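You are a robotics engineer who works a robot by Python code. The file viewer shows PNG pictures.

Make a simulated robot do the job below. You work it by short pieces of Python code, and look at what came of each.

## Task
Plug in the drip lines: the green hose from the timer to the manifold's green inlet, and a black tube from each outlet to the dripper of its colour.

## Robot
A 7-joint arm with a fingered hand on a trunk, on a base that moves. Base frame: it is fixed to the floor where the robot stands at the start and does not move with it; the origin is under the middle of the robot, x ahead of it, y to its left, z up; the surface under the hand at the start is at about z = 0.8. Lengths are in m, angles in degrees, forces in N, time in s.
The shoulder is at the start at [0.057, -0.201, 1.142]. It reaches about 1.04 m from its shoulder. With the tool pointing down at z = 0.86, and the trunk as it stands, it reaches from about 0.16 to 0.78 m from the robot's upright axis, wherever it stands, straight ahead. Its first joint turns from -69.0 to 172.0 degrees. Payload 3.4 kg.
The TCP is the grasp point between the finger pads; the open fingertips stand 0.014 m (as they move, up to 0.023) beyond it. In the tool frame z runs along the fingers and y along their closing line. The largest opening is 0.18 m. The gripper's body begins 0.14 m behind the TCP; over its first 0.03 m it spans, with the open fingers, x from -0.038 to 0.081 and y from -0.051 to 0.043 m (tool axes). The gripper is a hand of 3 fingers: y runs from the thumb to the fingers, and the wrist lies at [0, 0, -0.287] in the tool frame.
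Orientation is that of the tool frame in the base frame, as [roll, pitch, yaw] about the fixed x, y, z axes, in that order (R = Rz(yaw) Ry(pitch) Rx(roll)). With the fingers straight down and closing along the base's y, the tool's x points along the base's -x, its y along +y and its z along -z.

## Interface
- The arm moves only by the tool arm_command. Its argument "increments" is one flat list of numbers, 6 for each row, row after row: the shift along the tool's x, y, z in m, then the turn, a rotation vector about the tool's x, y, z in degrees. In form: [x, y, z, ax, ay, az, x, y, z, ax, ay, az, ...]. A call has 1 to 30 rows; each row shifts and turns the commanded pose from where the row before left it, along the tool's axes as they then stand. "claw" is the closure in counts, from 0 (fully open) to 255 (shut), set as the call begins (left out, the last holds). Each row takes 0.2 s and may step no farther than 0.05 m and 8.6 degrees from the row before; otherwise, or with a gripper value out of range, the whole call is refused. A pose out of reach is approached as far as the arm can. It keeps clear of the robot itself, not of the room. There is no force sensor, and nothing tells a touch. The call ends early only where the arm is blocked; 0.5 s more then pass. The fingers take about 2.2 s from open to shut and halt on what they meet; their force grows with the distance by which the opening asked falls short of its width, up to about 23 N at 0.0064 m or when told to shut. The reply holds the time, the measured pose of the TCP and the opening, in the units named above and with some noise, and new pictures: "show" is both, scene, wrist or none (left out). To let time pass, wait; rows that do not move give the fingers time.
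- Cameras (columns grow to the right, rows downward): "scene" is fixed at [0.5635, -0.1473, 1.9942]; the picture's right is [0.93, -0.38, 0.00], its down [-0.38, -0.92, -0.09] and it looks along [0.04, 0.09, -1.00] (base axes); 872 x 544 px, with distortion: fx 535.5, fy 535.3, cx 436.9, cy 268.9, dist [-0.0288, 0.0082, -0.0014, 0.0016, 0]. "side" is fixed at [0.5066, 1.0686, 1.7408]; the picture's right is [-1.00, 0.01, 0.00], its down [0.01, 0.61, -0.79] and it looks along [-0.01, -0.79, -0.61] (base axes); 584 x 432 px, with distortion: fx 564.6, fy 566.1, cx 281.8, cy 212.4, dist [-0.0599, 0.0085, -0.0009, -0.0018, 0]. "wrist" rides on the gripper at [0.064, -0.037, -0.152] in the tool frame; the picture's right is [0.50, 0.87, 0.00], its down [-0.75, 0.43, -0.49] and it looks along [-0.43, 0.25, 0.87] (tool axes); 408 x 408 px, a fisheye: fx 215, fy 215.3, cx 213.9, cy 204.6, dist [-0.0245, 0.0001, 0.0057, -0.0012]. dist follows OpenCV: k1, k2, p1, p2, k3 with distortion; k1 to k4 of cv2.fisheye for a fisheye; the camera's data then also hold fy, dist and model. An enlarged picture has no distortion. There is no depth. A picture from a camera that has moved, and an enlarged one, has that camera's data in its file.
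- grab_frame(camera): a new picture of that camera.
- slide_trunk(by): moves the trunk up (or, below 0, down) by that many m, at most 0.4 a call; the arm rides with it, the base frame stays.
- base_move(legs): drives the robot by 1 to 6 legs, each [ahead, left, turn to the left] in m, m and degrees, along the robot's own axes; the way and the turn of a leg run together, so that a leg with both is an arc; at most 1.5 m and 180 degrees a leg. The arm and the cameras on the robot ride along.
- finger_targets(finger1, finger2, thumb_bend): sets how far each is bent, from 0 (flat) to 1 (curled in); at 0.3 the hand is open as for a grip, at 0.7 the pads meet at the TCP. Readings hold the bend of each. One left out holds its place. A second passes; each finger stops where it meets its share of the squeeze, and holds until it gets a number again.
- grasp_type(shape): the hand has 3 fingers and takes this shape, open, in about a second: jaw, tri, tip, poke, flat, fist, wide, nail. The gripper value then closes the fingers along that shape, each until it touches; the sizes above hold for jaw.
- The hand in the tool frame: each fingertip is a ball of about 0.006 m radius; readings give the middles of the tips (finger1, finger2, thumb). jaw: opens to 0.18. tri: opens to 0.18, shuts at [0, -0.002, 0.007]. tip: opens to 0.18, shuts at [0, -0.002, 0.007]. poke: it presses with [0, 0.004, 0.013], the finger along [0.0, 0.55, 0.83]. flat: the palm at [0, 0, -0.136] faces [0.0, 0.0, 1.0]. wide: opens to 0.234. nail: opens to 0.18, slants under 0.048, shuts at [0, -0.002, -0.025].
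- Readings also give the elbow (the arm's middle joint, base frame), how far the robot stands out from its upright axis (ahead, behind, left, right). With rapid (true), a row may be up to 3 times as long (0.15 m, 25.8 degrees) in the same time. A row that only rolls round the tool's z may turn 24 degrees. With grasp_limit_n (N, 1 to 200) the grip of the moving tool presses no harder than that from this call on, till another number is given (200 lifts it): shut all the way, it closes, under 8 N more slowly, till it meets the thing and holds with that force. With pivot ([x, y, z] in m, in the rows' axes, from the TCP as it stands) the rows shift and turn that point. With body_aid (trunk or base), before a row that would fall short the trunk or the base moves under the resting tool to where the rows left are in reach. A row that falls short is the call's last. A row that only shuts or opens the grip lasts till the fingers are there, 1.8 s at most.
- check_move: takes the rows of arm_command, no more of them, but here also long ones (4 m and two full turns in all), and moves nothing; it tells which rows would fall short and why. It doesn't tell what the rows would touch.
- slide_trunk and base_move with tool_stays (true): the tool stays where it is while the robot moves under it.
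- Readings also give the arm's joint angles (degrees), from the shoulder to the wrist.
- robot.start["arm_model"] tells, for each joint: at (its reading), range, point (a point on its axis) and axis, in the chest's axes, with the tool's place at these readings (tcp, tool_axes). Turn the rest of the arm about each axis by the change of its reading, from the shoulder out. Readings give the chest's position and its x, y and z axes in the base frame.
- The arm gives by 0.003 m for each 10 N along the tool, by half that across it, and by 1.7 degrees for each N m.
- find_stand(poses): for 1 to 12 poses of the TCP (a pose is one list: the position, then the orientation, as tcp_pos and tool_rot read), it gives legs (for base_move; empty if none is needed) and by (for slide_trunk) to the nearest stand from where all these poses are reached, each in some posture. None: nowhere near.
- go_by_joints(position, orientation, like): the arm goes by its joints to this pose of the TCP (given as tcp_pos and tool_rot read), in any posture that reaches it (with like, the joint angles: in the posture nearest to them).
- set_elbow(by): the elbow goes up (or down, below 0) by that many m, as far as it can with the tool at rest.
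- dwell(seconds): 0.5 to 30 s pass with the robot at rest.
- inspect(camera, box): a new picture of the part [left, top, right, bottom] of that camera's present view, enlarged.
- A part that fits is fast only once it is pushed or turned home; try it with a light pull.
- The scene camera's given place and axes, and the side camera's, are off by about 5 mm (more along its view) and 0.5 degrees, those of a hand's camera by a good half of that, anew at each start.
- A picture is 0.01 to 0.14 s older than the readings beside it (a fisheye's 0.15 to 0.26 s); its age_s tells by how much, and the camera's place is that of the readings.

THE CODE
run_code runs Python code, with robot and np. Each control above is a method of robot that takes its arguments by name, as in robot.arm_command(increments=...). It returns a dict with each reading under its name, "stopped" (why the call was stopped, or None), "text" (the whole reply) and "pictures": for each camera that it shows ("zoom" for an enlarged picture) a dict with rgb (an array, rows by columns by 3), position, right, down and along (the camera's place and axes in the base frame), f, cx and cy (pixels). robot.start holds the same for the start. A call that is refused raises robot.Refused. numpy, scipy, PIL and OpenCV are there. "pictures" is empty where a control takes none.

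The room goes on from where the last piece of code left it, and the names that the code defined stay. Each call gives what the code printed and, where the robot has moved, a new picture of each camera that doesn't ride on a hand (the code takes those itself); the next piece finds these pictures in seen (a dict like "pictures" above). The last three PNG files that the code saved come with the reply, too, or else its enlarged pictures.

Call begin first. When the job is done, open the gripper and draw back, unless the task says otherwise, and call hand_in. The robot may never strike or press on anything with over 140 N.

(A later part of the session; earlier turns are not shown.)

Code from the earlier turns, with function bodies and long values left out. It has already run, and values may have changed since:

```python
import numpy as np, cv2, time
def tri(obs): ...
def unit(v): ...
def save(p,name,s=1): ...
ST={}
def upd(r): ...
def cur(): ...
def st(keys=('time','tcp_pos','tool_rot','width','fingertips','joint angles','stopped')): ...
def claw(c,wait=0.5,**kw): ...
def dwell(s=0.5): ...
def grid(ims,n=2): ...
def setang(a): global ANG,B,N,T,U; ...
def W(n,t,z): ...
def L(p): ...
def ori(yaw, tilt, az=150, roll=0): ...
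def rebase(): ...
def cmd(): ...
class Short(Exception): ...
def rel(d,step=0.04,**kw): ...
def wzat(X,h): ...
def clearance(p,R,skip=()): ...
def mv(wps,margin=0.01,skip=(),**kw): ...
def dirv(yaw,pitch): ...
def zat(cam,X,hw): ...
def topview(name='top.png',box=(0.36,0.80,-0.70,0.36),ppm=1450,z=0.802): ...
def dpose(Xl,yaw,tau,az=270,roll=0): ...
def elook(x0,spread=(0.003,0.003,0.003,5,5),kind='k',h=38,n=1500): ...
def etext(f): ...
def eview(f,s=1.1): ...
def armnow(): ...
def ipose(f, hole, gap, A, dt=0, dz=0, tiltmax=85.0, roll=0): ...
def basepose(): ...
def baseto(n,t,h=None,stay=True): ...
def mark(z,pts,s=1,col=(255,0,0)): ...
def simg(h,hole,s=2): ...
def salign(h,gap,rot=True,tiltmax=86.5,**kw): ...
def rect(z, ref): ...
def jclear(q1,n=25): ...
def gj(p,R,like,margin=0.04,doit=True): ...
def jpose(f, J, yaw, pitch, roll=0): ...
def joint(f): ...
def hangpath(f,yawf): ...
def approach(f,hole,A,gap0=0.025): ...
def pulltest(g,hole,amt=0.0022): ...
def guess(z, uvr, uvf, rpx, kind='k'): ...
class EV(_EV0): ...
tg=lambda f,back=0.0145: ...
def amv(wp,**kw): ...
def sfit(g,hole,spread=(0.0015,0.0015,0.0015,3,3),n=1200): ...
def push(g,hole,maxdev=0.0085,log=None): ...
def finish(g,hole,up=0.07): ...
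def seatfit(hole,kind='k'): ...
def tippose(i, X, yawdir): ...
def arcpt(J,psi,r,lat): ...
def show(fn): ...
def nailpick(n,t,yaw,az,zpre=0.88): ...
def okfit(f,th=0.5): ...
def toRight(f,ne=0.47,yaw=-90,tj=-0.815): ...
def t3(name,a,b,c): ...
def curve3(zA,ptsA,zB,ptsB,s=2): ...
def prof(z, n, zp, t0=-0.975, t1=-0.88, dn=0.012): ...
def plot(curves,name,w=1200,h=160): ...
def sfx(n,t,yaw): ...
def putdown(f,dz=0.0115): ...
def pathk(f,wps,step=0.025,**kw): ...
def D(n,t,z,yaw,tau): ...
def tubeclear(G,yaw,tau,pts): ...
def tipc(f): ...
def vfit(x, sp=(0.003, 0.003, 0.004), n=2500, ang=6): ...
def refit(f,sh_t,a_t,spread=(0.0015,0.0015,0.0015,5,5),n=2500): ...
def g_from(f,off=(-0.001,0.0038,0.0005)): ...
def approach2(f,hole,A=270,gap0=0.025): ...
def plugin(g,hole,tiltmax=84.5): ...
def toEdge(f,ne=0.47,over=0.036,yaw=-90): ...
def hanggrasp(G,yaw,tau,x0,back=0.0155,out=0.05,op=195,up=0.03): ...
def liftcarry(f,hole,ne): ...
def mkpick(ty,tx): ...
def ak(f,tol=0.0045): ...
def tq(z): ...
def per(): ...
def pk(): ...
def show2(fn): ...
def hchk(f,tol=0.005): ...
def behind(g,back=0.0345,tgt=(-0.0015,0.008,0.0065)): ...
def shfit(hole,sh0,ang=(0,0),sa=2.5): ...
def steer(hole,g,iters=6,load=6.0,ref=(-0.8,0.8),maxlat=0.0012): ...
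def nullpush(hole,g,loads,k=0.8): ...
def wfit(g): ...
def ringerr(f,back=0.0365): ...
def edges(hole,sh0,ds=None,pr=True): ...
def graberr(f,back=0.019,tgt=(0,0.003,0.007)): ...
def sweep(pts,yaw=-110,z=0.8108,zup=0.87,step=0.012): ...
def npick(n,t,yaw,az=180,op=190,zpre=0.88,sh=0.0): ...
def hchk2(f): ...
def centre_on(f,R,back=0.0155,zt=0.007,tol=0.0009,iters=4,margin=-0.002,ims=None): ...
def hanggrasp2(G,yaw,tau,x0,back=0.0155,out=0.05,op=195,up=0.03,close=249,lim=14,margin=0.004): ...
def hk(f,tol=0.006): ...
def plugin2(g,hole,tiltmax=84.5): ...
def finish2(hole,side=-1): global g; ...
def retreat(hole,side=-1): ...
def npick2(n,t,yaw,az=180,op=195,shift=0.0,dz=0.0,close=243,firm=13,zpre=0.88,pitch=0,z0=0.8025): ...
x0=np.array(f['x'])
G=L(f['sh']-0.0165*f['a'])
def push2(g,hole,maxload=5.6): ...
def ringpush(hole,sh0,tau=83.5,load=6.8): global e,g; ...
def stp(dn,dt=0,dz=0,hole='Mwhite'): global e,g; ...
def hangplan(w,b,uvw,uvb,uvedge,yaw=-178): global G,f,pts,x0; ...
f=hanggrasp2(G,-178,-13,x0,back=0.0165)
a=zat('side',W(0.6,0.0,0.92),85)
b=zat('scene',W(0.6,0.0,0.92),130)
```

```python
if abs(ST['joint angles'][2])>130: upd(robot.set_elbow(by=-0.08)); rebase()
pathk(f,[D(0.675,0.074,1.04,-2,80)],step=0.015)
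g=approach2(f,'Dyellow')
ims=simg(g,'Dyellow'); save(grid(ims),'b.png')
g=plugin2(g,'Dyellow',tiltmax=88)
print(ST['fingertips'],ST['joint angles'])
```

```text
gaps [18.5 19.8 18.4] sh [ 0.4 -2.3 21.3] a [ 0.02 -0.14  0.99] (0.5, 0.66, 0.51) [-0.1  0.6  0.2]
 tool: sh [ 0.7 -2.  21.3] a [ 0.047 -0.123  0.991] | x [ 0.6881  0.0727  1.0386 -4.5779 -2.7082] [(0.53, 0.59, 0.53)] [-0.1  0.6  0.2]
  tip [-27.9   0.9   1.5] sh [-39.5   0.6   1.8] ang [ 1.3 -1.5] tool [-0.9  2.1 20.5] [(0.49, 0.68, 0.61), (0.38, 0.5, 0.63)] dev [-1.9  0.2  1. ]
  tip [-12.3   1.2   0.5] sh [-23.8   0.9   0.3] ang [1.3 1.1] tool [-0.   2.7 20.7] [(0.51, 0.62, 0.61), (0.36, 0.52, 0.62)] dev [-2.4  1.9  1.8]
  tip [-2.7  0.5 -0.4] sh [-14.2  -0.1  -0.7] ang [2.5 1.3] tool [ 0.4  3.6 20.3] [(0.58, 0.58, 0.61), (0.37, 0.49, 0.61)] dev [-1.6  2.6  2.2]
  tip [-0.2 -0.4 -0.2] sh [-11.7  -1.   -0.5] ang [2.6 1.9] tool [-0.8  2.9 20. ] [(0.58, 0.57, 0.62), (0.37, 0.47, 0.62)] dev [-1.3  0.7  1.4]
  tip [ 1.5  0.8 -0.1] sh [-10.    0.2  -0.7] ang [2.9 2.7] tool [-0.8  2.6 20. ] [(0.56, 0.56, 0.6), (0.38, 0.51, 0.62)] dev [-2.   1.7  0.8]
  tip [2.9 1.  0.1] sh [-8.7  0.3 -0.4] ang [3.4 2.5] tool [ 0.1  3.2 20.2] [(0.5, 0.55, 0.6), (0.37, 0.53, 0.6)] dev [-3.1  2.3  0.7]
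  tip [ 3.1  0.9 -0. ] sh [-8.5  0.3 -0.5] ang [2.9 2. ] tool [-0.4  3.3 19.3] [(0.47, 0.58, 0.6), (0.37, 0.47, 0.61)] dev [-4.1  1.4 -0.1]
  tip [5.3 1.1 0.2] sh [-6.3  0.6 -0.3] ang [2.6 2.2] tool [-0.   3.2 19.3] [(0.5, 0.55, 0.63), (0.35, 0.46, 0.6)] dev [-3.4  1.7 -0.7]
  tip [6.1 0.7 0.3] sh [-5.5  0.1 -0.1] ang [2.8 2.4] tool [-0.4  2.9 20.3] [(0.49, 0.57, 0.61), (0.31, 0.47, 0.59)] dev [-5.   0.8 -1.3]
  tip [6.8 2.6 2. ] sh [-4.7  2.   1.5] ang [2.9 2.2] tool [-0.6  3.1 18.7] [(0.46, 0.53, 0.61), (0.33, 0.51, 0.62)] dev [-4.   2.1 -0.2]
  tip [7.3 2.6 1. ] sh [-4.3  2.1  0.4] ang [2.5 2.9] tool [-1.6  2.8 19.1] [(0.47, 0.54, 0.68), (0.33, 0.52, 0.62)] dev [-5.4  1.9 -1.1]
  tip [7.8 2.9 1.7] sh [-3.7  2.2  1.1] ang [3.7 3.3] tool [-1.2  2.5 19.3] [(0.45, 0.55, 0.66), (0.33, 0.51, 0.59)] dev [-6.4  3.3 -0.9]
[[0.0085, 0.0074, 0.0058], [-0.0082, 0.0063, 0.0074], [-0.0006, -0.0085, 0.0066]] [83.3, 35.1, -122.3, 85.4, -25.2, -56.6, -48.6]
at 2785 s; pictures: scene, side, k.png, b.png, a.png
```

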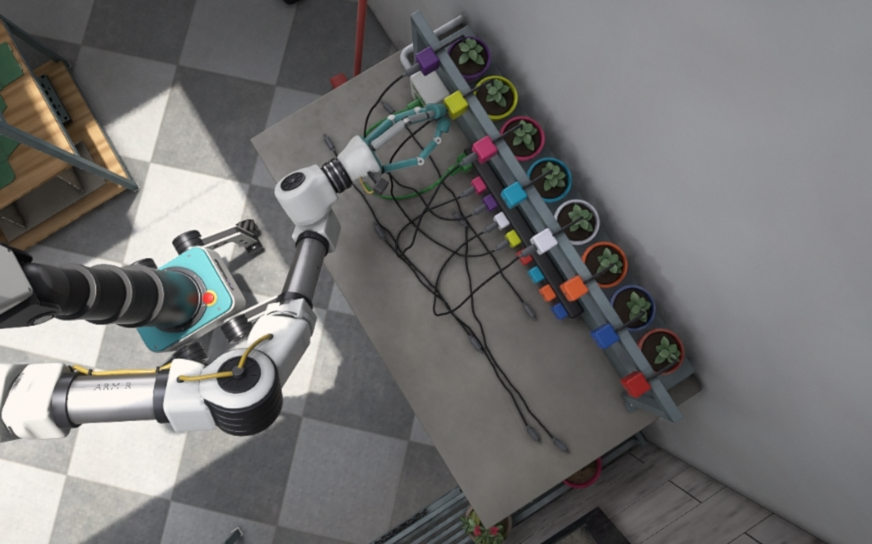

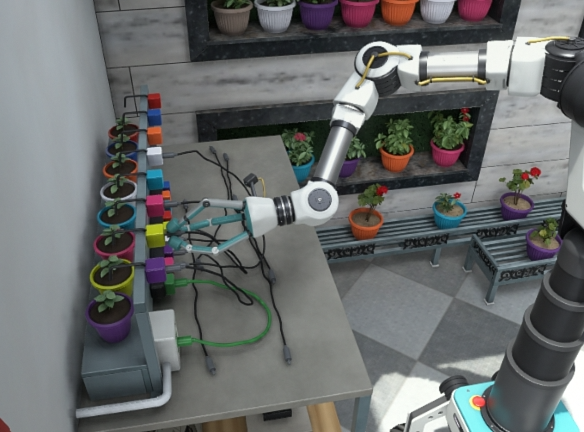

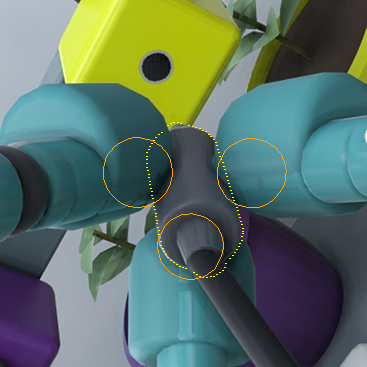

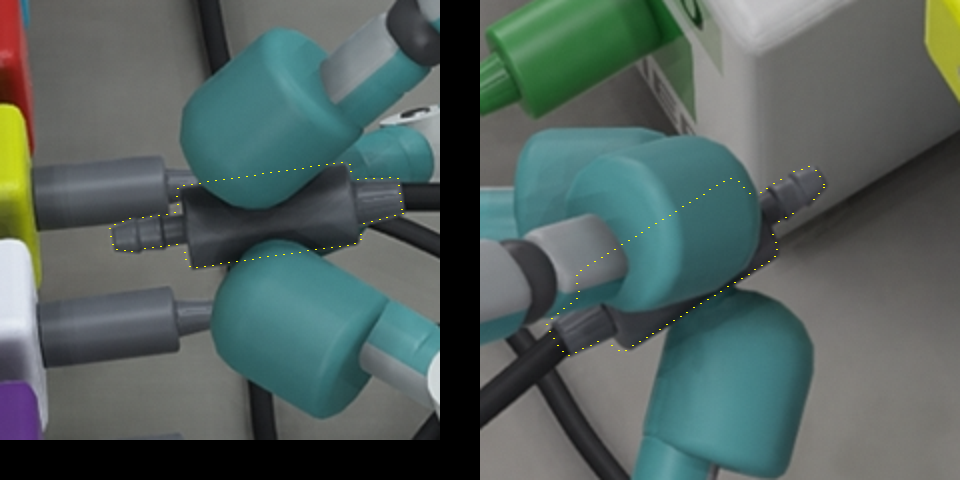

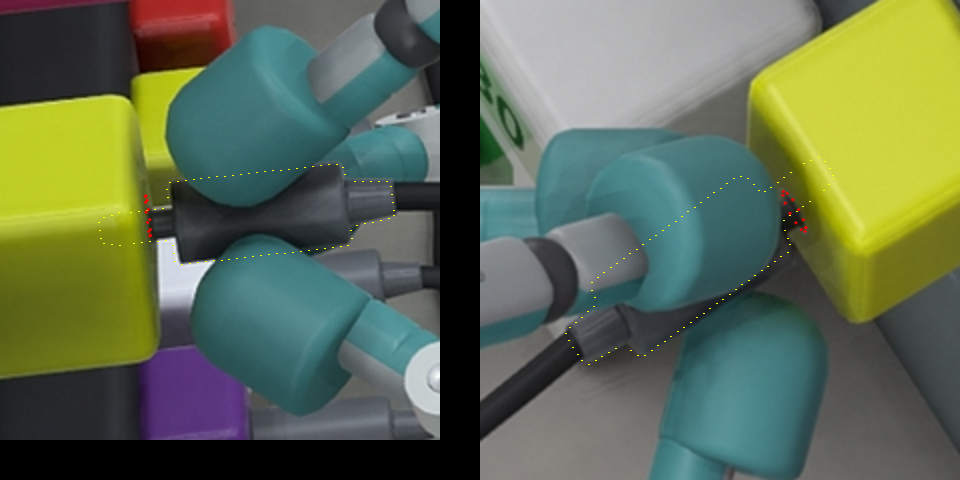

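```python
g=ringpush('Dyellow',-0.004,tau=86)
save(grid(simg(g,'Dyellow')),'a.png')
```

```text
tip [ 7.3  0.  -0.2] sh [-4.3 -0.  -0.3] ang [0.2 0.5] tool [-1.6  5.6 20.3] [(0.53, 0.74, 0.81), (0.33, 0.61, 0.64)] dev [-1.3  0.7  0.8]
  tip [ 7.2  0.4 -0.5] sh [-4.4  0.2 -0.3] ang [ 1.3 -1. ] tool [-0.4  0.2 42.4] [(0.53, 0.89, 0.8), (0.37, 0.77, 0.73)] dev [-1.1  2.1 -1. ]
  ring err [-0.5 -0.2  1. ]
  tip [ 7.5  0.3 -0.2] sh [-4.1  0.1 -0.2] ang [0.9 0.2] tool [-0.2  0.3 42.6] [(0.51, 0.8, 0.7), (0.39, 0.81, 0.68)] dev [-3.2  2.2 -0.8]
  tip [7.3 0.2 0.3] sh [-4.3  0.3  0. ] ang [-0.4  1.5] tool [-0.2  2.1 41.2] [(0.51, 0.81, 0.69), (0.37, 0.79, 0.65)] dev [-4.   1.9  1.1]
  tip [7.3 0.1 0. ] sh [-4.3  0.3 -0.1] ang [-0.8  0.6] tool [-0.1  2.2 40.7] [(0.51, 0.82, 0.68), (0.38, 0.78, 0.65)] dev [-5.8  2.   0.3]
  tip [7.5 0.2 0.2] sh [-4.1  0.5 -0. ] ang [-1.4  1. ] tool [ 0.6  0.8 41.2] [(0.51, 0.82, 0.68), (0.38, 0.8, 0.65)] dev [-7.2  3.2 -1.3]
  tip [ 7.5  0.3 -0.1] sh [-4.1  0.5  0. ] ang [-0.7 -0.7] tool [ 0.5  2.9 40.3] [(0.52, 0.84, 0.67), (0.36, 0.79, 0.64)] dev [-5.8  3.6  0.4]
  tip [ 7.5  0.3 -0.1] sh [-4.1  0.5  0.1] ang [-0.5 -0.8] tool [ 0.4  2.8 40.1] [(0.52, 0.84, 0.67), (0.36, 0.77, 0.64)] dev [-6.6  3.8  0.7]
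  tip [ 7.5  0.3 -0.1] sh [-4.1  0.4  0. ] ang [-0.4 -0.7] tool [ 0.3  2.7 40. ] [(0.53, 0.82, 0.67), (0.37, 0.78, 0.64)] dev [-6.6  3.8  1. ]
  tip [8.2 0.3 0.3] sh [-3.4  0.3 -0.1] ang [-0.   1.7] tool [-0.5  1.4 39.8] [(0.5, 0.79, 0.68), (0.41, 0.77, 0.65)] dev [-6.   3.1 -0.1]
  tip [10.9  0.1  0.2] sh [-0.7  0.1  0.1] ang [-0.   0.9] tool [-0.7  2.6 41. ] [(0.51, 0.76, 0.67), (0.37, 0.71, 0.65)] dev [-5.3  2.8  0.3]
  tip [12.1  0.2  0.4] sh [0.5 0.2 0.2] ang [-0.   0.8] tool [ 0.2  1.6 40.5] [(0.54, 0.71, 0.68), (0.39, 0.65, 0.65)] dev [-5.8  3.9 -0.9]
at 2805 s; pictures: scene, side, a.png
```

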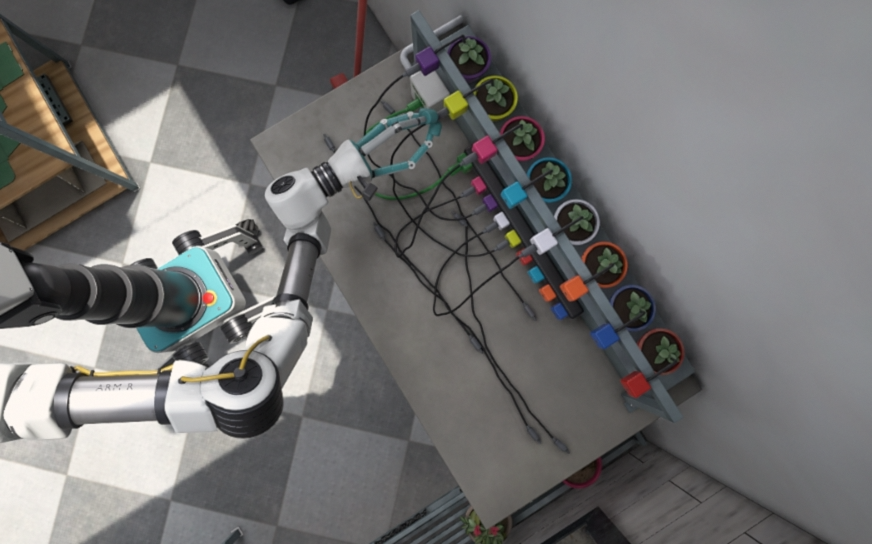

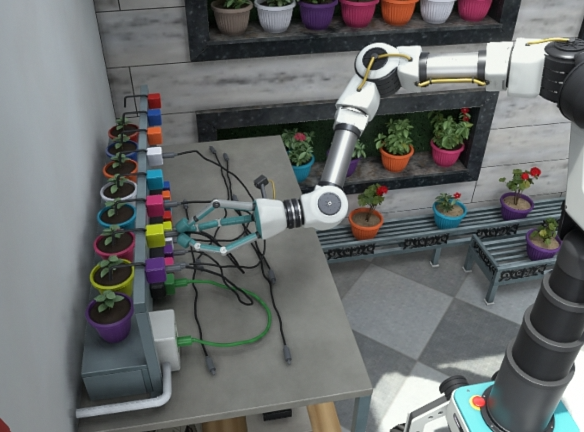

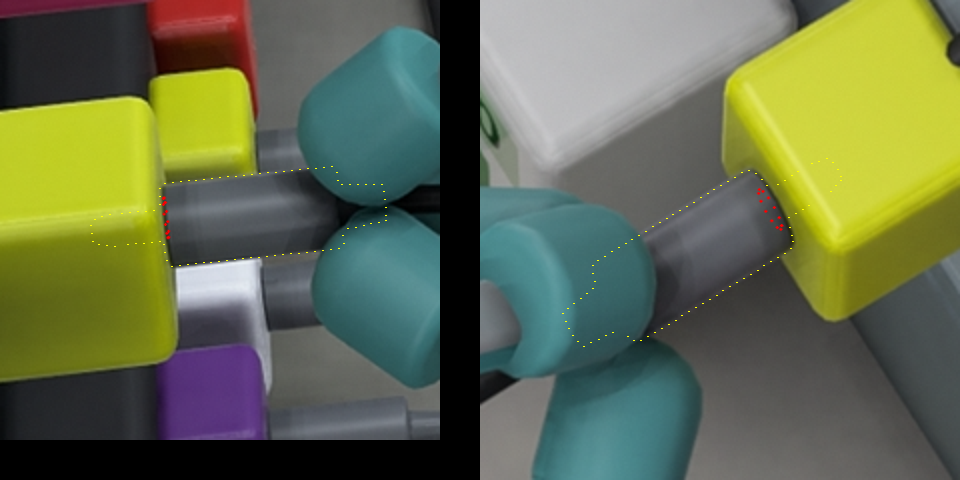

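```python
stp(1.3,0.8,0,'Dyellow')
finish2('Dyellow',side=0)
mv([D(0.58,0.06,1.14,-10,70),D(0.47,0.0,1.10,-40,40),D(0.40,-0.10,1.03,-85,5)],step=0.04)
baseto(-0.05,-0.12,0,stay=True)
amv((W(0.36,-0.50,0.98),ori(-100,0,270)),step=0.04)
topview('top.png'); print(st(('joint angles',)))
```

```text
tip [12.1  0.3  0.1] sh [0.5 0.3 0. ] ang [0.1 0.2] tool [ 0.4  1.8 40.1] [(0.53, 0.73, 0.67), (0.39, 0.67, 0.65)] dev [-6.6  3.4 -0.9]
  tip [12.2  0.6  0.2] sh [0.6 0.5 0.1] ang [0.4 0.4] tool [ 1.5  2.3 42. ] [(0.57, 0.77, 0.82), (0.38, 0.69, 0.79)] dev [-0.8  2.4  0.3]
  tip [12.2  0.3  0.1] sh [0.6 0.2 0.1] ang [0.3 0. ] tool [-1.2  2.3 28.7] [(0.5, 0.52, 0.64), (0.37, 0.4, 0.61)] dev [ 1.2  1.7 -0.4]
seat Dyellow [0.5 0.3 0. ] [ 1.3 -0.6] [(0.62, 0.78, 1.0), (0.4, 0.81, 1.0)]
 base [-0.049 -0.119 -0.113] None tool moved [0.003  0.0024 0.0007]
{'joint angles': [83.2, 83.1, -89.4, 132.2, 84.6, -85.8, -30.6]}
None
at 2836 s; pictures: scene, side, top.png
```

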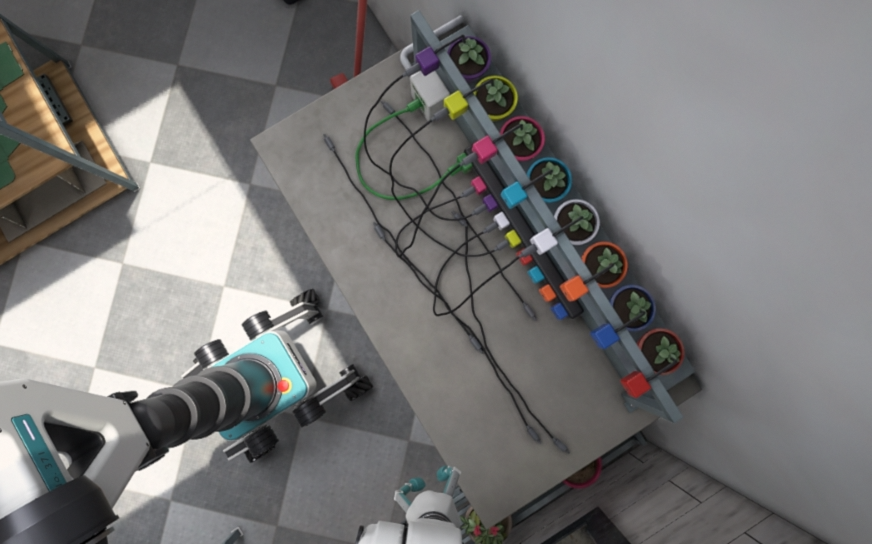

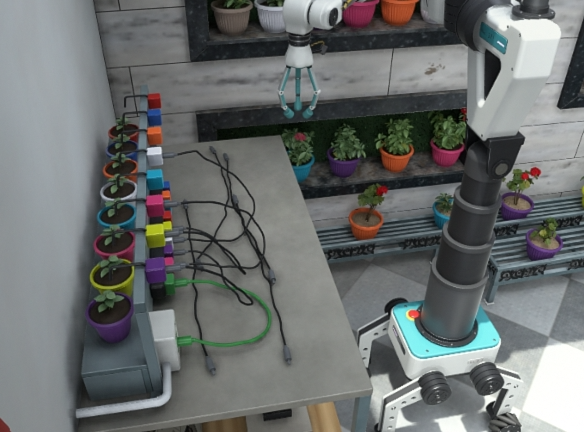

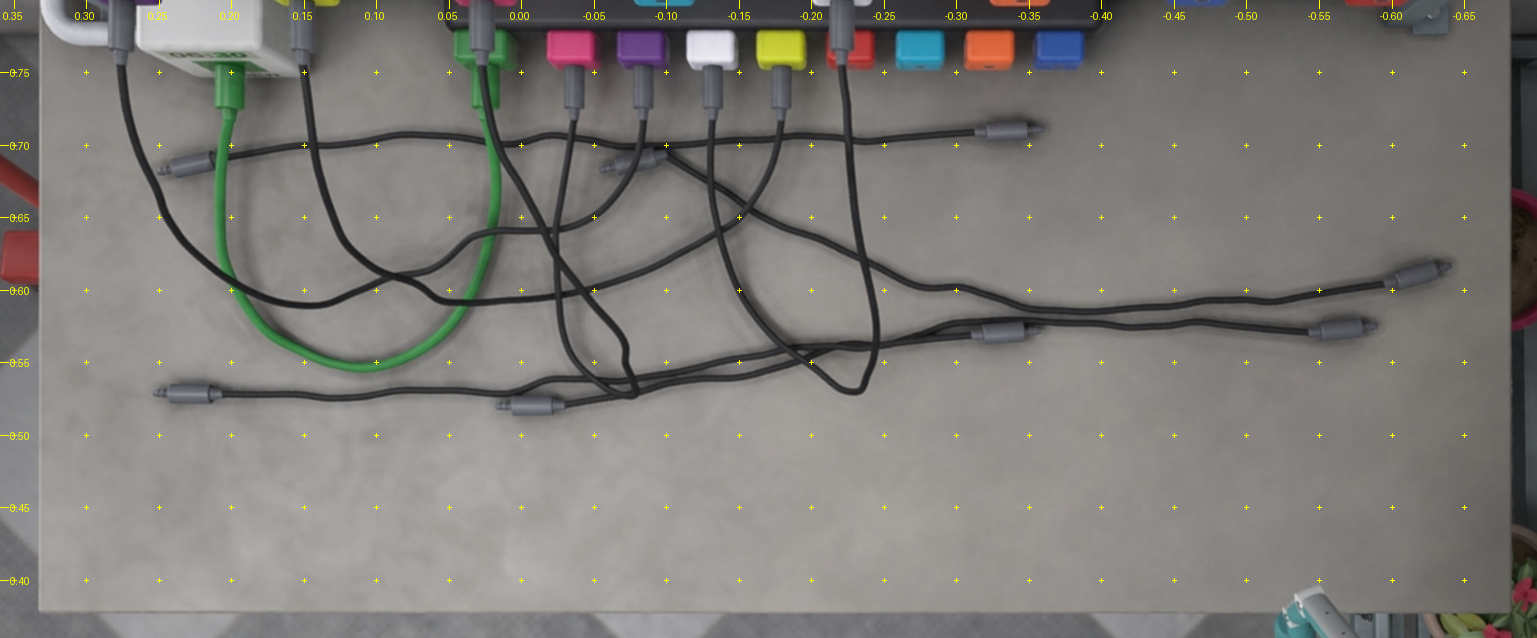

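```python
amv((W(0.48,-0.52,0.96),ori(-80,0,180)),step=0.04)
baseto(0.02,-0.24,0,stay=True)
f=npick2(0.613,-0.617,-74,180,op=203)
print(st(('joint angles',)))
```

```text
 base [ 0.022 -0.237 -0.313] None tool moved [ 0.0009 -0.0007 -0.001 ]
 tool: sh [-12.4  -5.3   8.7] a [-0.999 -0.012 -0.05 ] | x [  0.614   -0.6287   0.8047 -74.8734   2.9334] [(0.51, 0.97, 1.0)] [ 0.3 -0.1  1.7]
 tool: sh [-15.   -5.6 -20.9] a [-1.     0.001 -0.031] | x [  0.6136  -0.6277   0.8049 -74.6074   1.723 ] [(0.47, 0.92, 1.0)] [1.9 1.5 1.2]
  down [1.2 1.2 2.2]
  shut [[0.0118, 0.0061, -0.0265], [-0.011, 0.007, -0.026], [0.0005, -0.0153, -0.0261]]
 tool: sh [-14.4   0.8 -24. ] a [-0.996  0.091 -0.02 ] | x [  0.6185  -0.6258   0.8142 -69.4033   1.1132] [(0.28, 0.92, 0.84)] [ 0.3  0.6 -0.7]
  held [[0.0088, 0.0047, -0.0248], [-0.0089, 0.0055, -0.025], [0.0, -0.0113, -0.0244]]
{'joint angles': [72.3, 53.3, -94.3, 88.1, 78.6, -70.4, 21.8]}
None
at 2856 s; pictures: scene, side, pick.png
```

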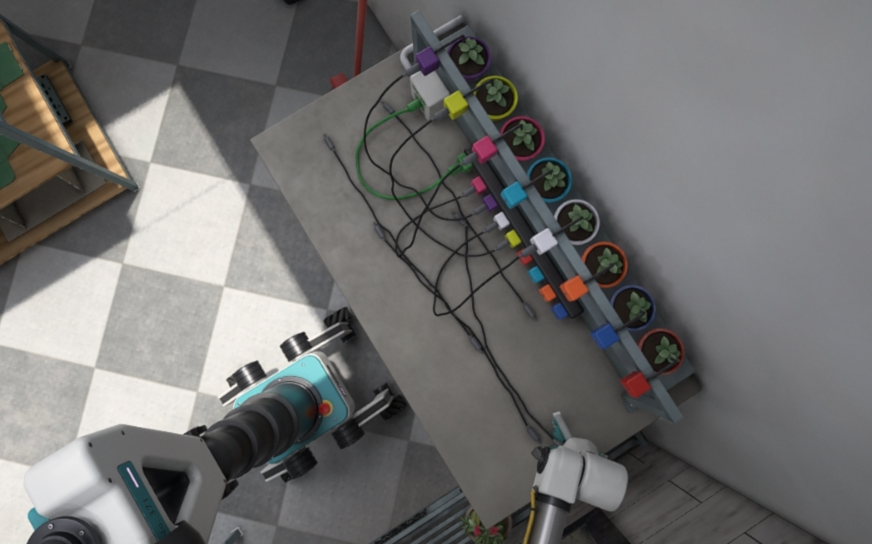

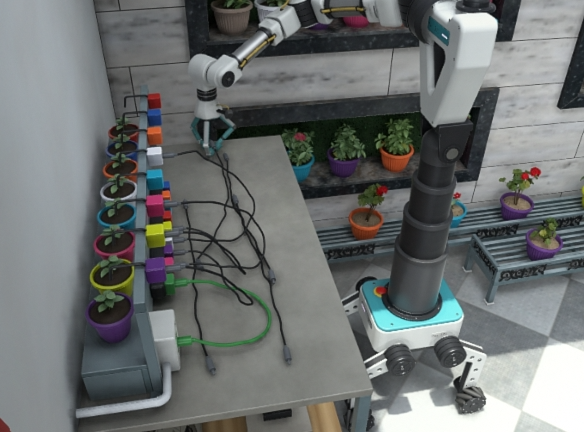

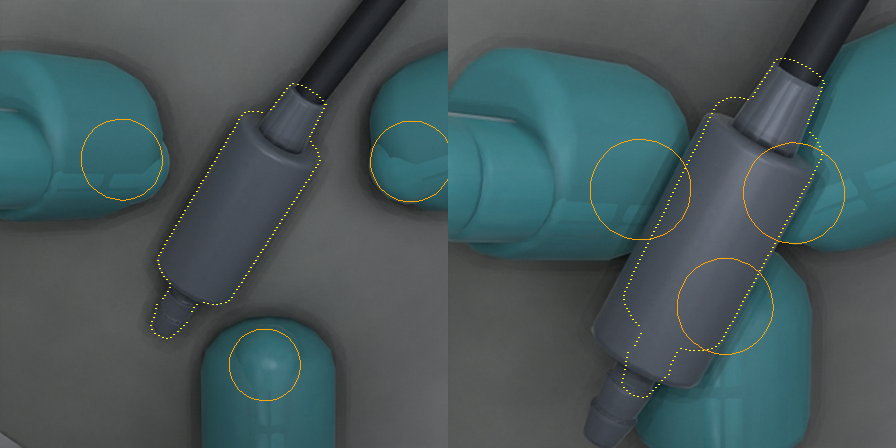

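```python
rel((0,0,-0.009),step=0.004); claw(203,0.9,grasp_limit_n=200); rel((0,0,0.035),step=0.015); dwell(0.5)
f=elook(np.array([0.614,-0.629,0.803,-75,0]),(0.006,0.006,0.002,10,4),h=42,n=4000); etext(f)
C=L(f['sh']-0.0145*f['a'])
f=npick2(C[0],C[1],f['x'][3],180,op=203,zpre=None,dz=0.002)
```

```text
tool: sh [-15.2  -6.2  12.5] a [-0.996 -0.072 -0.044] | x [  0.6109  -0.6289   0.8039 -78.8737   2.49  ] [(0.5, 0.98, 1.0)] [ 0.3  1.7 -0.2]
 tool: sh [-16.1  -2.6   7. ] a [-0.998  0.002 -0.062] | x [  0.6117  -0.6277   0.8054 -78.8944   3.4665] [(0.5, 0.98, 1.0)] [-1.2  1.8  0.4]
 tool: sh [-15.   -5.3 -22.1] a [-1.     0.008 -0.03 ] | x [  0.6102  -0.6283   0.8054 -78.4797   1.5531] [(0.47, 0.92, 1.0)] [ 1.6  1.4 -0.1]
  down [1.8 1.  0.8]
  shut [[0.011, 0.0078, -0.0261], [-0.0131, 0.0078, -0.0263], [-0.0004, -0.0145, -0.0244]]
 tool: sh [-12.   -2.9 -24.3] a [-0.992  0.06  -0.109] | x [  0.6111  -0.6256   0.8165 -75.0877   5.9801] [(0.46, 0.8, 0.62)] [ 0.1  1.2 -2.2]
  held [[0.01, 0.0068, -0.0262], [-0.0107, 0.0064, -0.0253], [0.0008, -0.0152, -0.0261]]
at 2870 s; pictures: scene, side, pick.png
```

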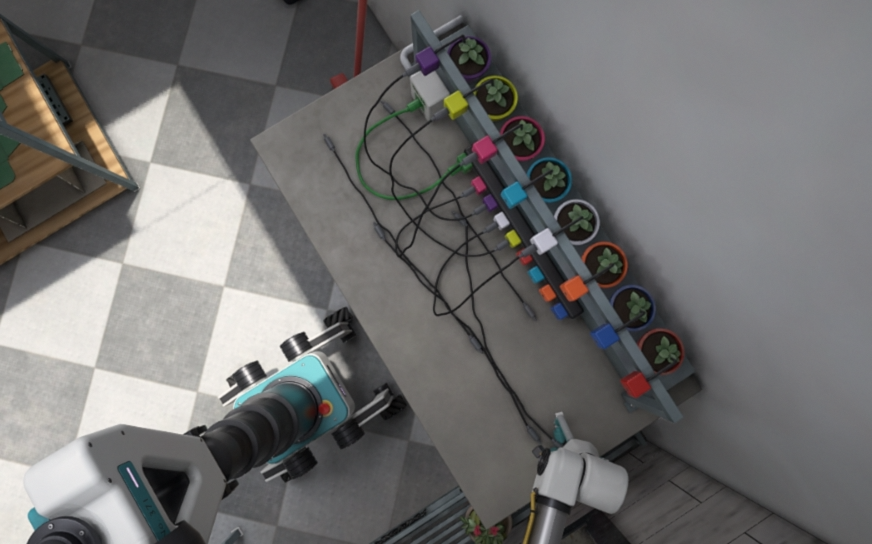

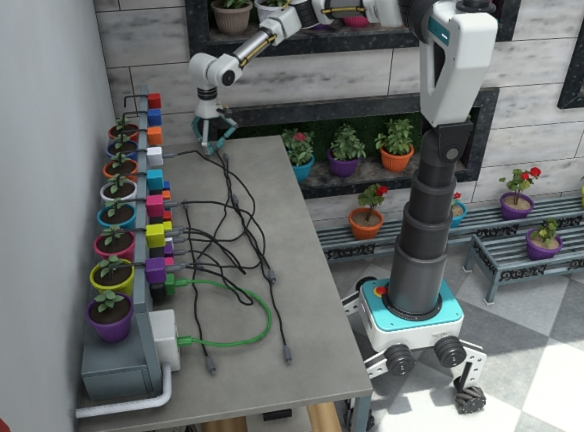

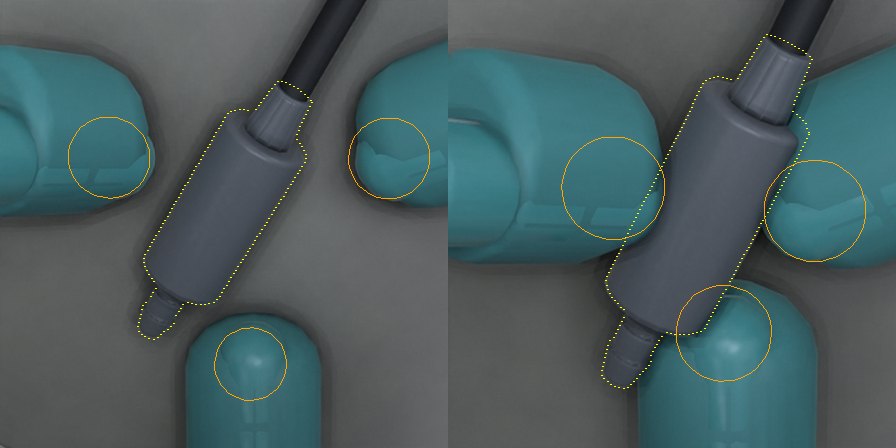

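```python
amv(jpose(f,np.array([0.60,-0.62,0.845]),-82,0),step=0.012,margin=0.002); hchk(f)
amv(jpose(f,np.array([0.50,-0.63,0.845]),-92,0),step=0.015,margin=0.002); hchk(f)
f=toEdge(f,0.49,over=0.038)
claw(208,1.2,grasp_limit_n=200); dwell(0.8)
rel((0,0,0.035),step=0.008); dwell(1.0)
X=W(0.485,-0.73,0.765)
w=wzat(X,45); s=zat('scene',X,35)
save(grid([w,s]),'a.png')
```

```text
tool: sh [-12.9  -4.4 -24.2] a [-0.992 -0.017 -0.126] | x [  0.6028  -0.655    0.8435 -86.3786   0.8403] [(0.42, 0.75, 0.61)] [-0.3  0.7 -0.3]
 tool: sh [-13.   -4.3 -23.8] a [-0.992 -0.008 -0.128] | x [  0.4978  -0.667    0.8426 -91.2424   0.1262] [(0.43, 0.74, 0.59)] [ 0.9 -1.1 -0.6]
 tool: sh [-13.3  -4.1 -22.8] a [-0.994 -0.013 -0.112] | x [  0.4914  -0.6956   0.8173 -90.1143  -0.7639] [(0.41, 0.75, 0.61)] [ 0.8  1.  -1.2]
 tool: sh [-13.5  -4.1 -22.4] a [-0.993 -0.011 -0.115] | x [  0.4905  -0.7537   0.7841 -89.5909 -16.2606] [(0.53, 0.72, 0.62)] [ 0.6 -0.2 -0.5]
joint [ 0.4903 -0.7189  0.7942] (0.068, 'rwall', 'fore')
at 2887 s; pictures: scene, side, a.png
```

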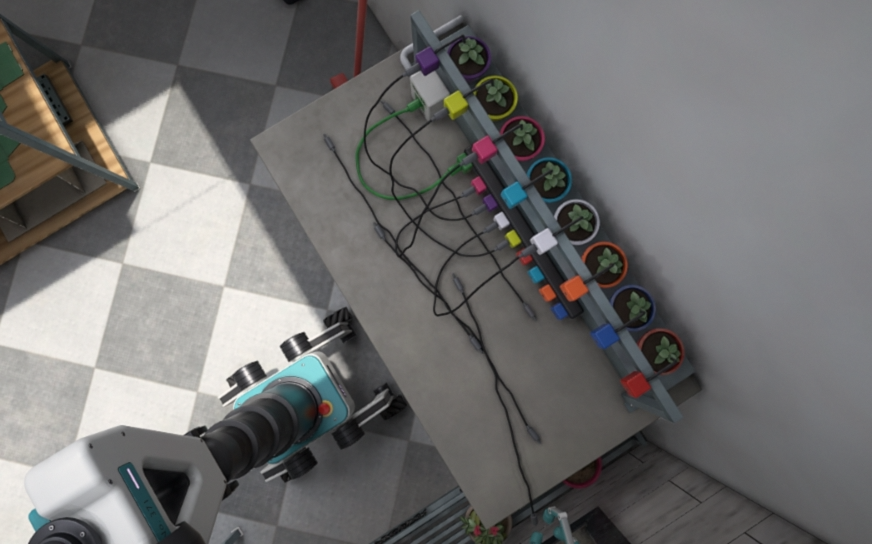

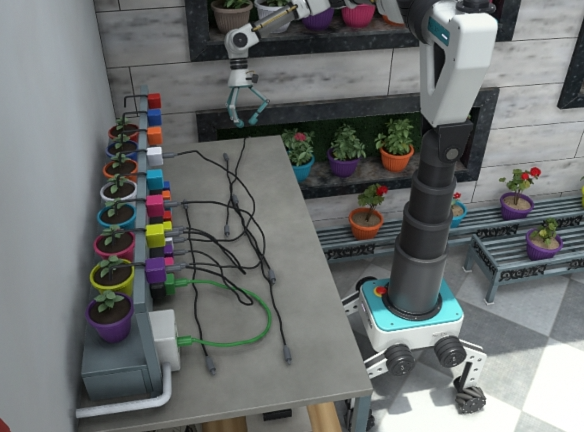

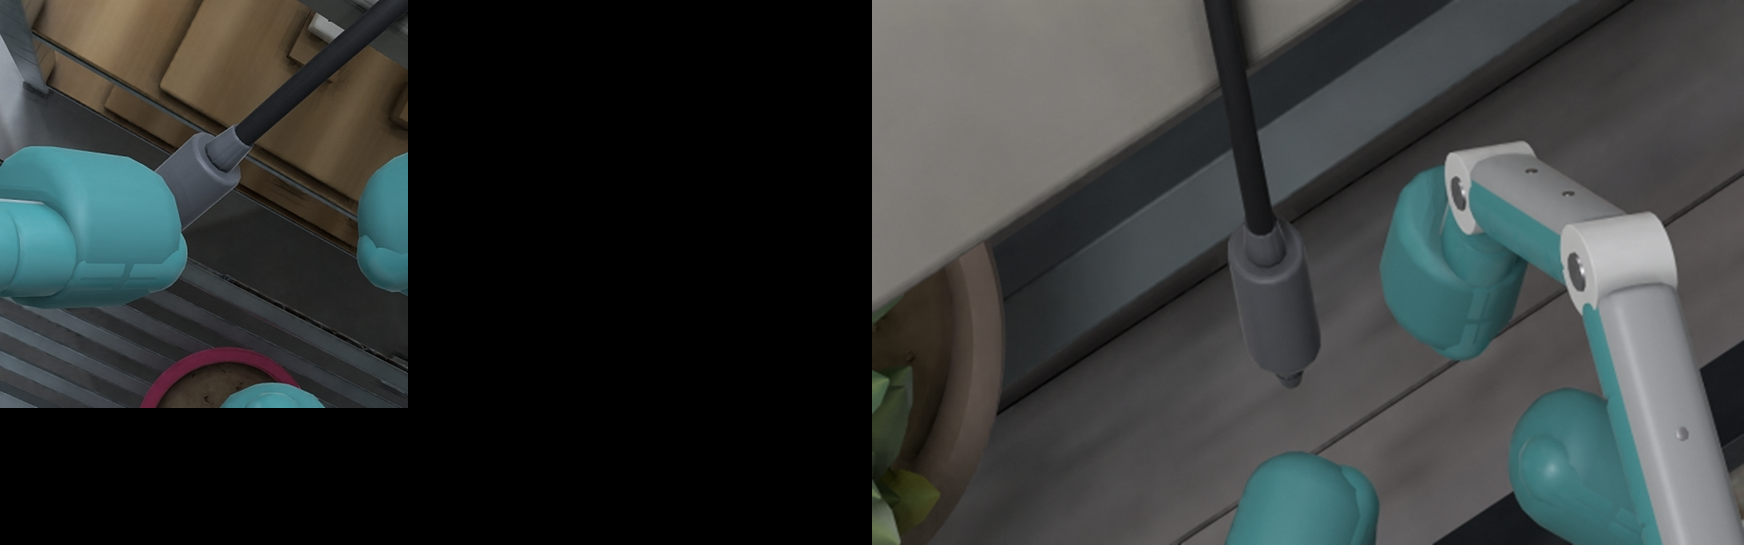

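```python
def droopplan(w,s,uvw,uvs,yaw0,pitch0=-38):
    global f,G,x0
    r=tri([(w,uvw),(s,uvs)]); rear=L(r[0]); print(rear,r[1])
    f=elook(np.r_[L(r[0]+0.0289*dirv(yaw0,pitch0)),yaw0,pitch0],(0.003,0.003,0.004,6,6),n=4000); etext(f)
    G=L(f['sh']-0.0165*f['a']); x0=np.array(f['x']); print(G)
    ft0=ST['fingertips']; ST['fingertips']=[[0.0205,0.012,0.007],[-0.0205,0.012,0.007],[0,-0.024,0.007]]
    for yw in (-90,x0[3]/2-45):
        print(yw,[(tau,clearance(*dpose(G,yw,tau))[0]) for tau in (10,15,20,25,30)])
    ST['fingertips']=ft0
    save(eview(f,1.0),'a.png')
droopplan(w,s,(218,157),(392,250),-106)
```

```text
[ 0.4793 -0.7197  0.7787] [0.0001 0.0001]
 tool: sh [-25.1 -20.6  35.1] a [-0.945 -0.267  0.187] | x [   0.4726   -0.7425    0.7615 -107.33    -32.7337] [(0.53, 0.69, 0.49)] [ 0.  -0.1  0.2]
[ 0.4767 -0.7292  0.7704]
-90 [(10, 0.0089), (15, 0.0069), (20, 0.0051), (25, 0.0015), (30, -0.0027)]
-98.66498159709894 [(10, 0.0028), (15, 0.0008), (20, -0.001), (25, -0.0025), (30, -0.0037)]
at 2887 s; pictures: a.png
```

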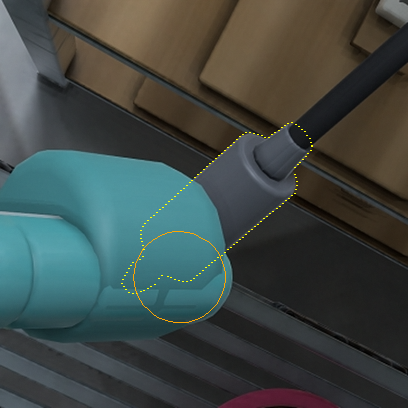

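```python
def hanggrasp2(G,yaw,tau,x0,back=0.0155,out=0.05,op=195,up=0.03,close=249,lim=14,margin=0.004,az=270,iters=3):
    p,R=dpose(G,yaw,tau,az); oy=yaw+az-270; o=np.array([np.cos(np.radians(oy)),np.sin(np.radians(oy)),0])
    if ST.get('shape')!='jaw': upd(robot.grasp_type(shape='jaw'))
    claw(op,0.6,grasp_limit_n=200)
    amv(dpose(G+out*o+np.array([0,0,up]),yaw,tau,az),step=0.025,margin=margin); dwell(0.7)
    f=vfit(x0,sp=(0.004,0.004,0.005),n=3500) if x0[4]<-60 else elook(x0,(0.004,0.004,0.005,6,6),n=3500)
    etext(f); ims=[eview(f)]
    if f['q'][0][0]<0.45: save(grid(ims),'hg.png'); raise Short('fit')
    f=centre_on(f,R,back,zt=0.027,iters=1)
    f=centre_on(f,R,back,zt=0.007,iters=iters,tol=0.0012); ims.append(eview(f))
    s0,a0=f['sh_t'].copy(),f['a_t'].copy()
    c=s0-back*a0; print('  centre',np.round(c*1000,1))
    if np.hypot(c[0],c[1])>0.0028: save(grid(ims),'hg.png'); raise Short('not centred')
    claw(close,1.0,grasp_limit_n=4); print(ST['fingertips'],ST['width'])
    claw(close,0.7,grasp_limit_n=lim); print(ST['fingertips'],ST['width'])
    f=refit(f,s0,a0,spread=(0.0015,0.0015,0.0015,4,4)); etext(f); ims.append(eview(f))
    save(grid(ims,3),'hg.png')
    return f
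print(np.round(B.T@ori(-105,21,285),2), np.round(B.T@ori(-90,21,270),2))
rel((0,-0.01,0.04),step=0.02)
f=hanggrasp2(G,-105,21,x0,back=0.016,out=0.04,op=208,margin=0.003,az=285)
```

```text
[[-1.   -0.02 -0.09]
 [ 0.02  0.94 -0.35]
 [ 0.09 -0.35 -0.93]] [[-1.    0.    0.  ]
 [-0.    0.93 -0.36]
 [-0.   -0.36 -0.93]]
 tool: sh [ 0.1 39.2 36.4] a [ 0.178 -0.541  0.822] | x [   0.4726   -0.7418    0.7593 -107.5597  -34.341 ] [(0.69, 0.91, 0.96)] [-0.3 -0.8  1.4]
 tool: sh [  1.1 -10.4  40.2] a [ 0.179 -0.538  0.824] | x [   0.4734   -0.744     0.7586 -107.7992  -34.5327] [(0.61, 0.99, 1.0)] [-1.7 -0.6  1.6]
 tool: sh [ 4.4 -7.3 21.6] a [ 0.18  -0.545  0.819] | x [   0.4736   -0.743     0.758  -107.733   -34.6421] [(0.64, 0.87, 1.0)] [-0.5  0.4  4.8]
TOO CLOSE (-0.0024, 'table', (-0.047, 0.027, -0.045))
Traceback (most recent call last):
  File "code382", line 21, in <module>
    f=hanggrasp2(G,-105,21,x0,back=0.016,out=0.04,op=208,margin=0.003,az=285)
  File "code382", line 10, in hanggrasp2
    f=centre_on(f,R,back,zt=0.007,iters=iters,tol=0.0012); ims.append(eview(f))
  File "code348", line 9, in centre_on
    mv([(pc+k*d,R)],step=0.012,margin=margin,free=False); dwell(0.7)
    ~~^^^^^^^^^^^^^^^^^^^^^^^^^^^^^^^^^^^^^^^^^^^^^^^^^^
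Short
at 2900 s; pictures: scene, side, 5464_zoom.png, 5469_zoom.png, 5474_zoom.png
```

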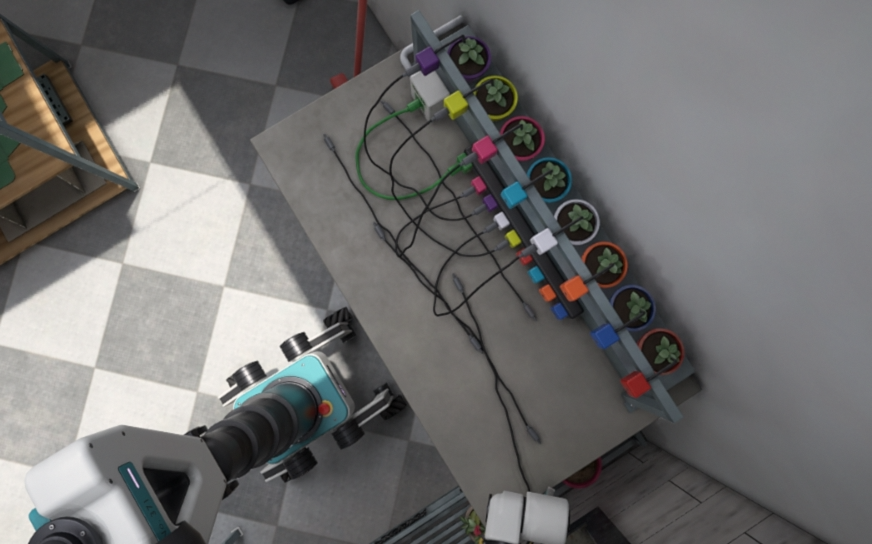

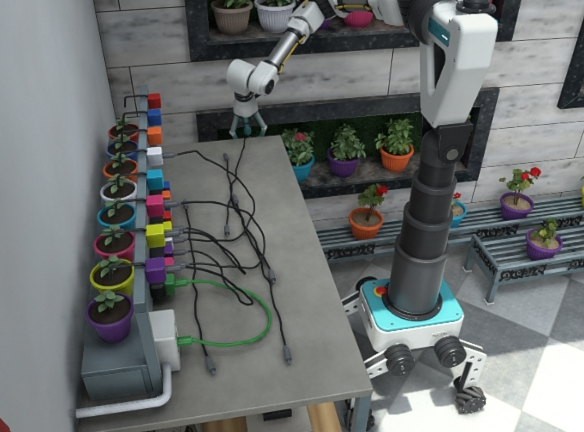

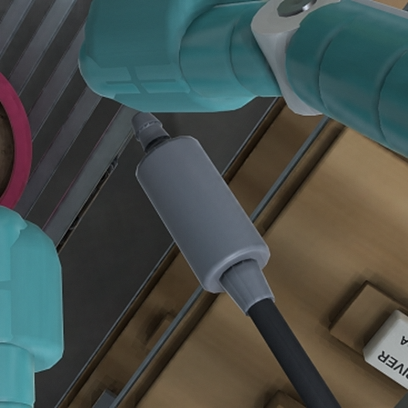

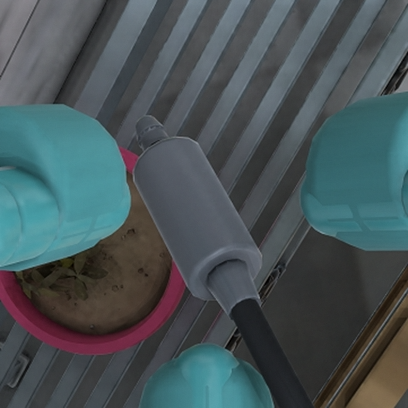

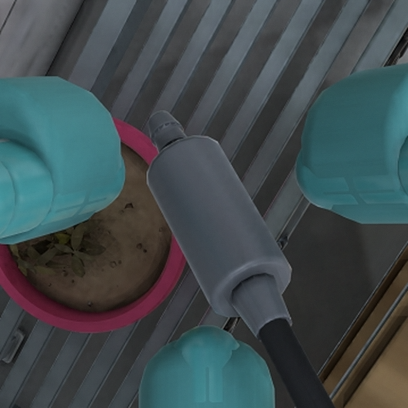

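```python
p,R=cmd(); mv([(p+np.array([0,0,0.003]),R)],margin=-0.01,free=False); dwell(0.5)
f=elook(x0*0+np.array([0.4736,-0.743,0.758,-107.7,-34.6]),(0.002,0.002,0.002,3,3),n=2000); etext(f)
s0,a0=f['sh_t'].copy(),f['a_t'].copy(); print(s0-0.016*a0)
claw(249,1.0,grasp_limit_n=4); print(ST['fingertips'],ST['width'])
claw(249,0.7,grasp_limit_n=12); print(ST['fingertips'],ST['width'])
f=refit(f,s0+np.array([-0.001,0.002,0.001]),unit(a0+np.array([-0.05,0.1,0])),spread=(0.0015,0.0015,0.0015,5,5)); etext(f)
save(eview(f,1.2),'a.png')
```

```text
tool: sh [ 4.  -6.8 22.9] a [ 0.178 -0.549  0.816] | x [   0.473    -0.7446    0.758  -107.8765  -33.956 ] [(0.64, 0.88, 1.0)] [-0.5  0.2  2.7]
[0.0011 0.002  0.0098]
[[0.0105, 0.0049, 0.0069], [-0.0088, 0.0064, 0.0064], [-0.0003, -0.0114, 0.0072]] 0.0119
[[0.0099, 0.0053, 0.0072], [-0.0091, 0.0057, 0.0066], [0.0001, -0.0083, 0.0061]] 0.0115
 tool: sh [ 1.8 -5.7 25.4] a [ 0.125 -0.412  0.903] | x [   0.4755   -0.743     0.7533 -106.3565  -43.3732] [(0.45, 0.57, 0.48)] [-1.1  1.   1.6]
at 2905 s; pictures: scene, side, a.png
```

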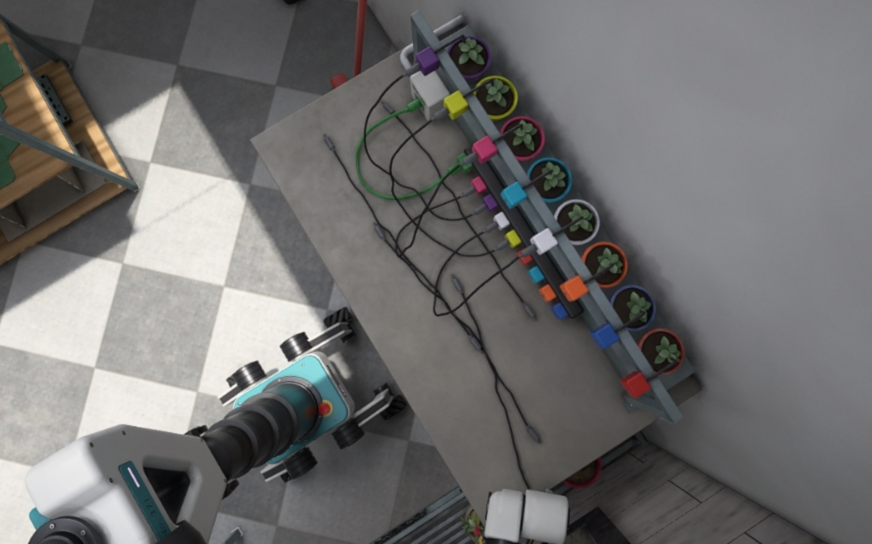

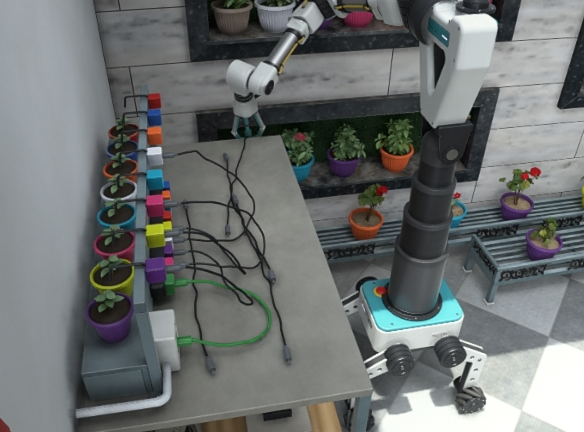

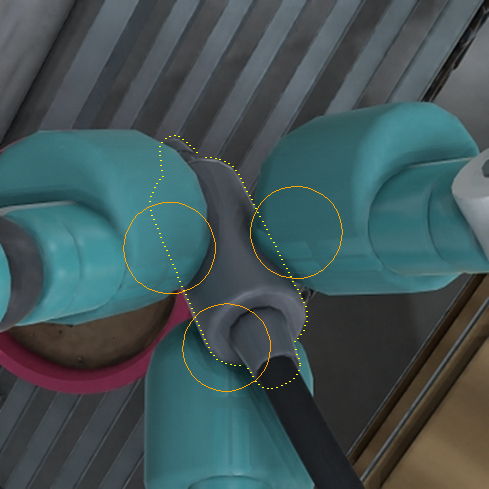

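```python
def about_joint(f,R2,J=None):
    p,R=cur(); jt=f['sh_t']-0.0363*f['a_t']
    Jb=p+R@jt if J is None else W(*J)
    return (Jb-R2@jt,R2)
print(joint(f))
Jn=joint(f)+np.array([0,-0.002,0.0])
amv(about_joint(f,ori(-90,5,270),Jn),step=0.008,margin=-0.004); hk(f)
amv(about_joint(f,ori(-90,-14,270),Jn),step=0.008,margin=-0.004); hk(f); etext(f)
print(armnow())
claw(208,1.0,grasp_limit_n=200); dwell(0.6)
f=elook(np.array(f['x']),(0.003,0.003,0.004,10,10),n=4000); etext(f)
save(eview(f,1.2),'a.png')
```

```text
[ 0.4829 -0.7177  0.7782]
   gaps [19.  16.8 16.8] sh [ 1.1 -5.1 26.6] a [ 0.11 -0.39  0.91] (0.5, 0.51, 0.52) [0.1 0.6 1.5]
   gaps [17.3 16.5 17.9] sh [-0.1 -4.1 27.5] a [ 0.04 -0.34  0.94] (0.47, 0.49, 0.53) [-0.3  0.5 -0.2]
 tool: sh [-0.1 -4.1 27.5] a [ 0.043 -0.339  0.94 ] | x [   0.4802   -0.724     0.7402 -111.5314  -83.5159] [(0.47, 0.49, 0.53)] [-0.3  0.5 -0.2]
((0.1, 'rwall', 'fore'), array([ 0.043, -0.448,  1.286]), array([ 0.154, -0.813,  1.229]), [65.7, 76.0, -92.9, 94.2, 95.8, -59.1, -76.6])
 tool: sh [-8.  -5.  28.8] a [-0.396  0.052  0.917] | x [  0.4879  -0.7244   0.7388  34.1184 -61.3403] [(0.32, 0.92, 1.0)] [-0.3  0.8 -0.3]
at 2914 s; pictures: scene, side, k.png, a.png
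```

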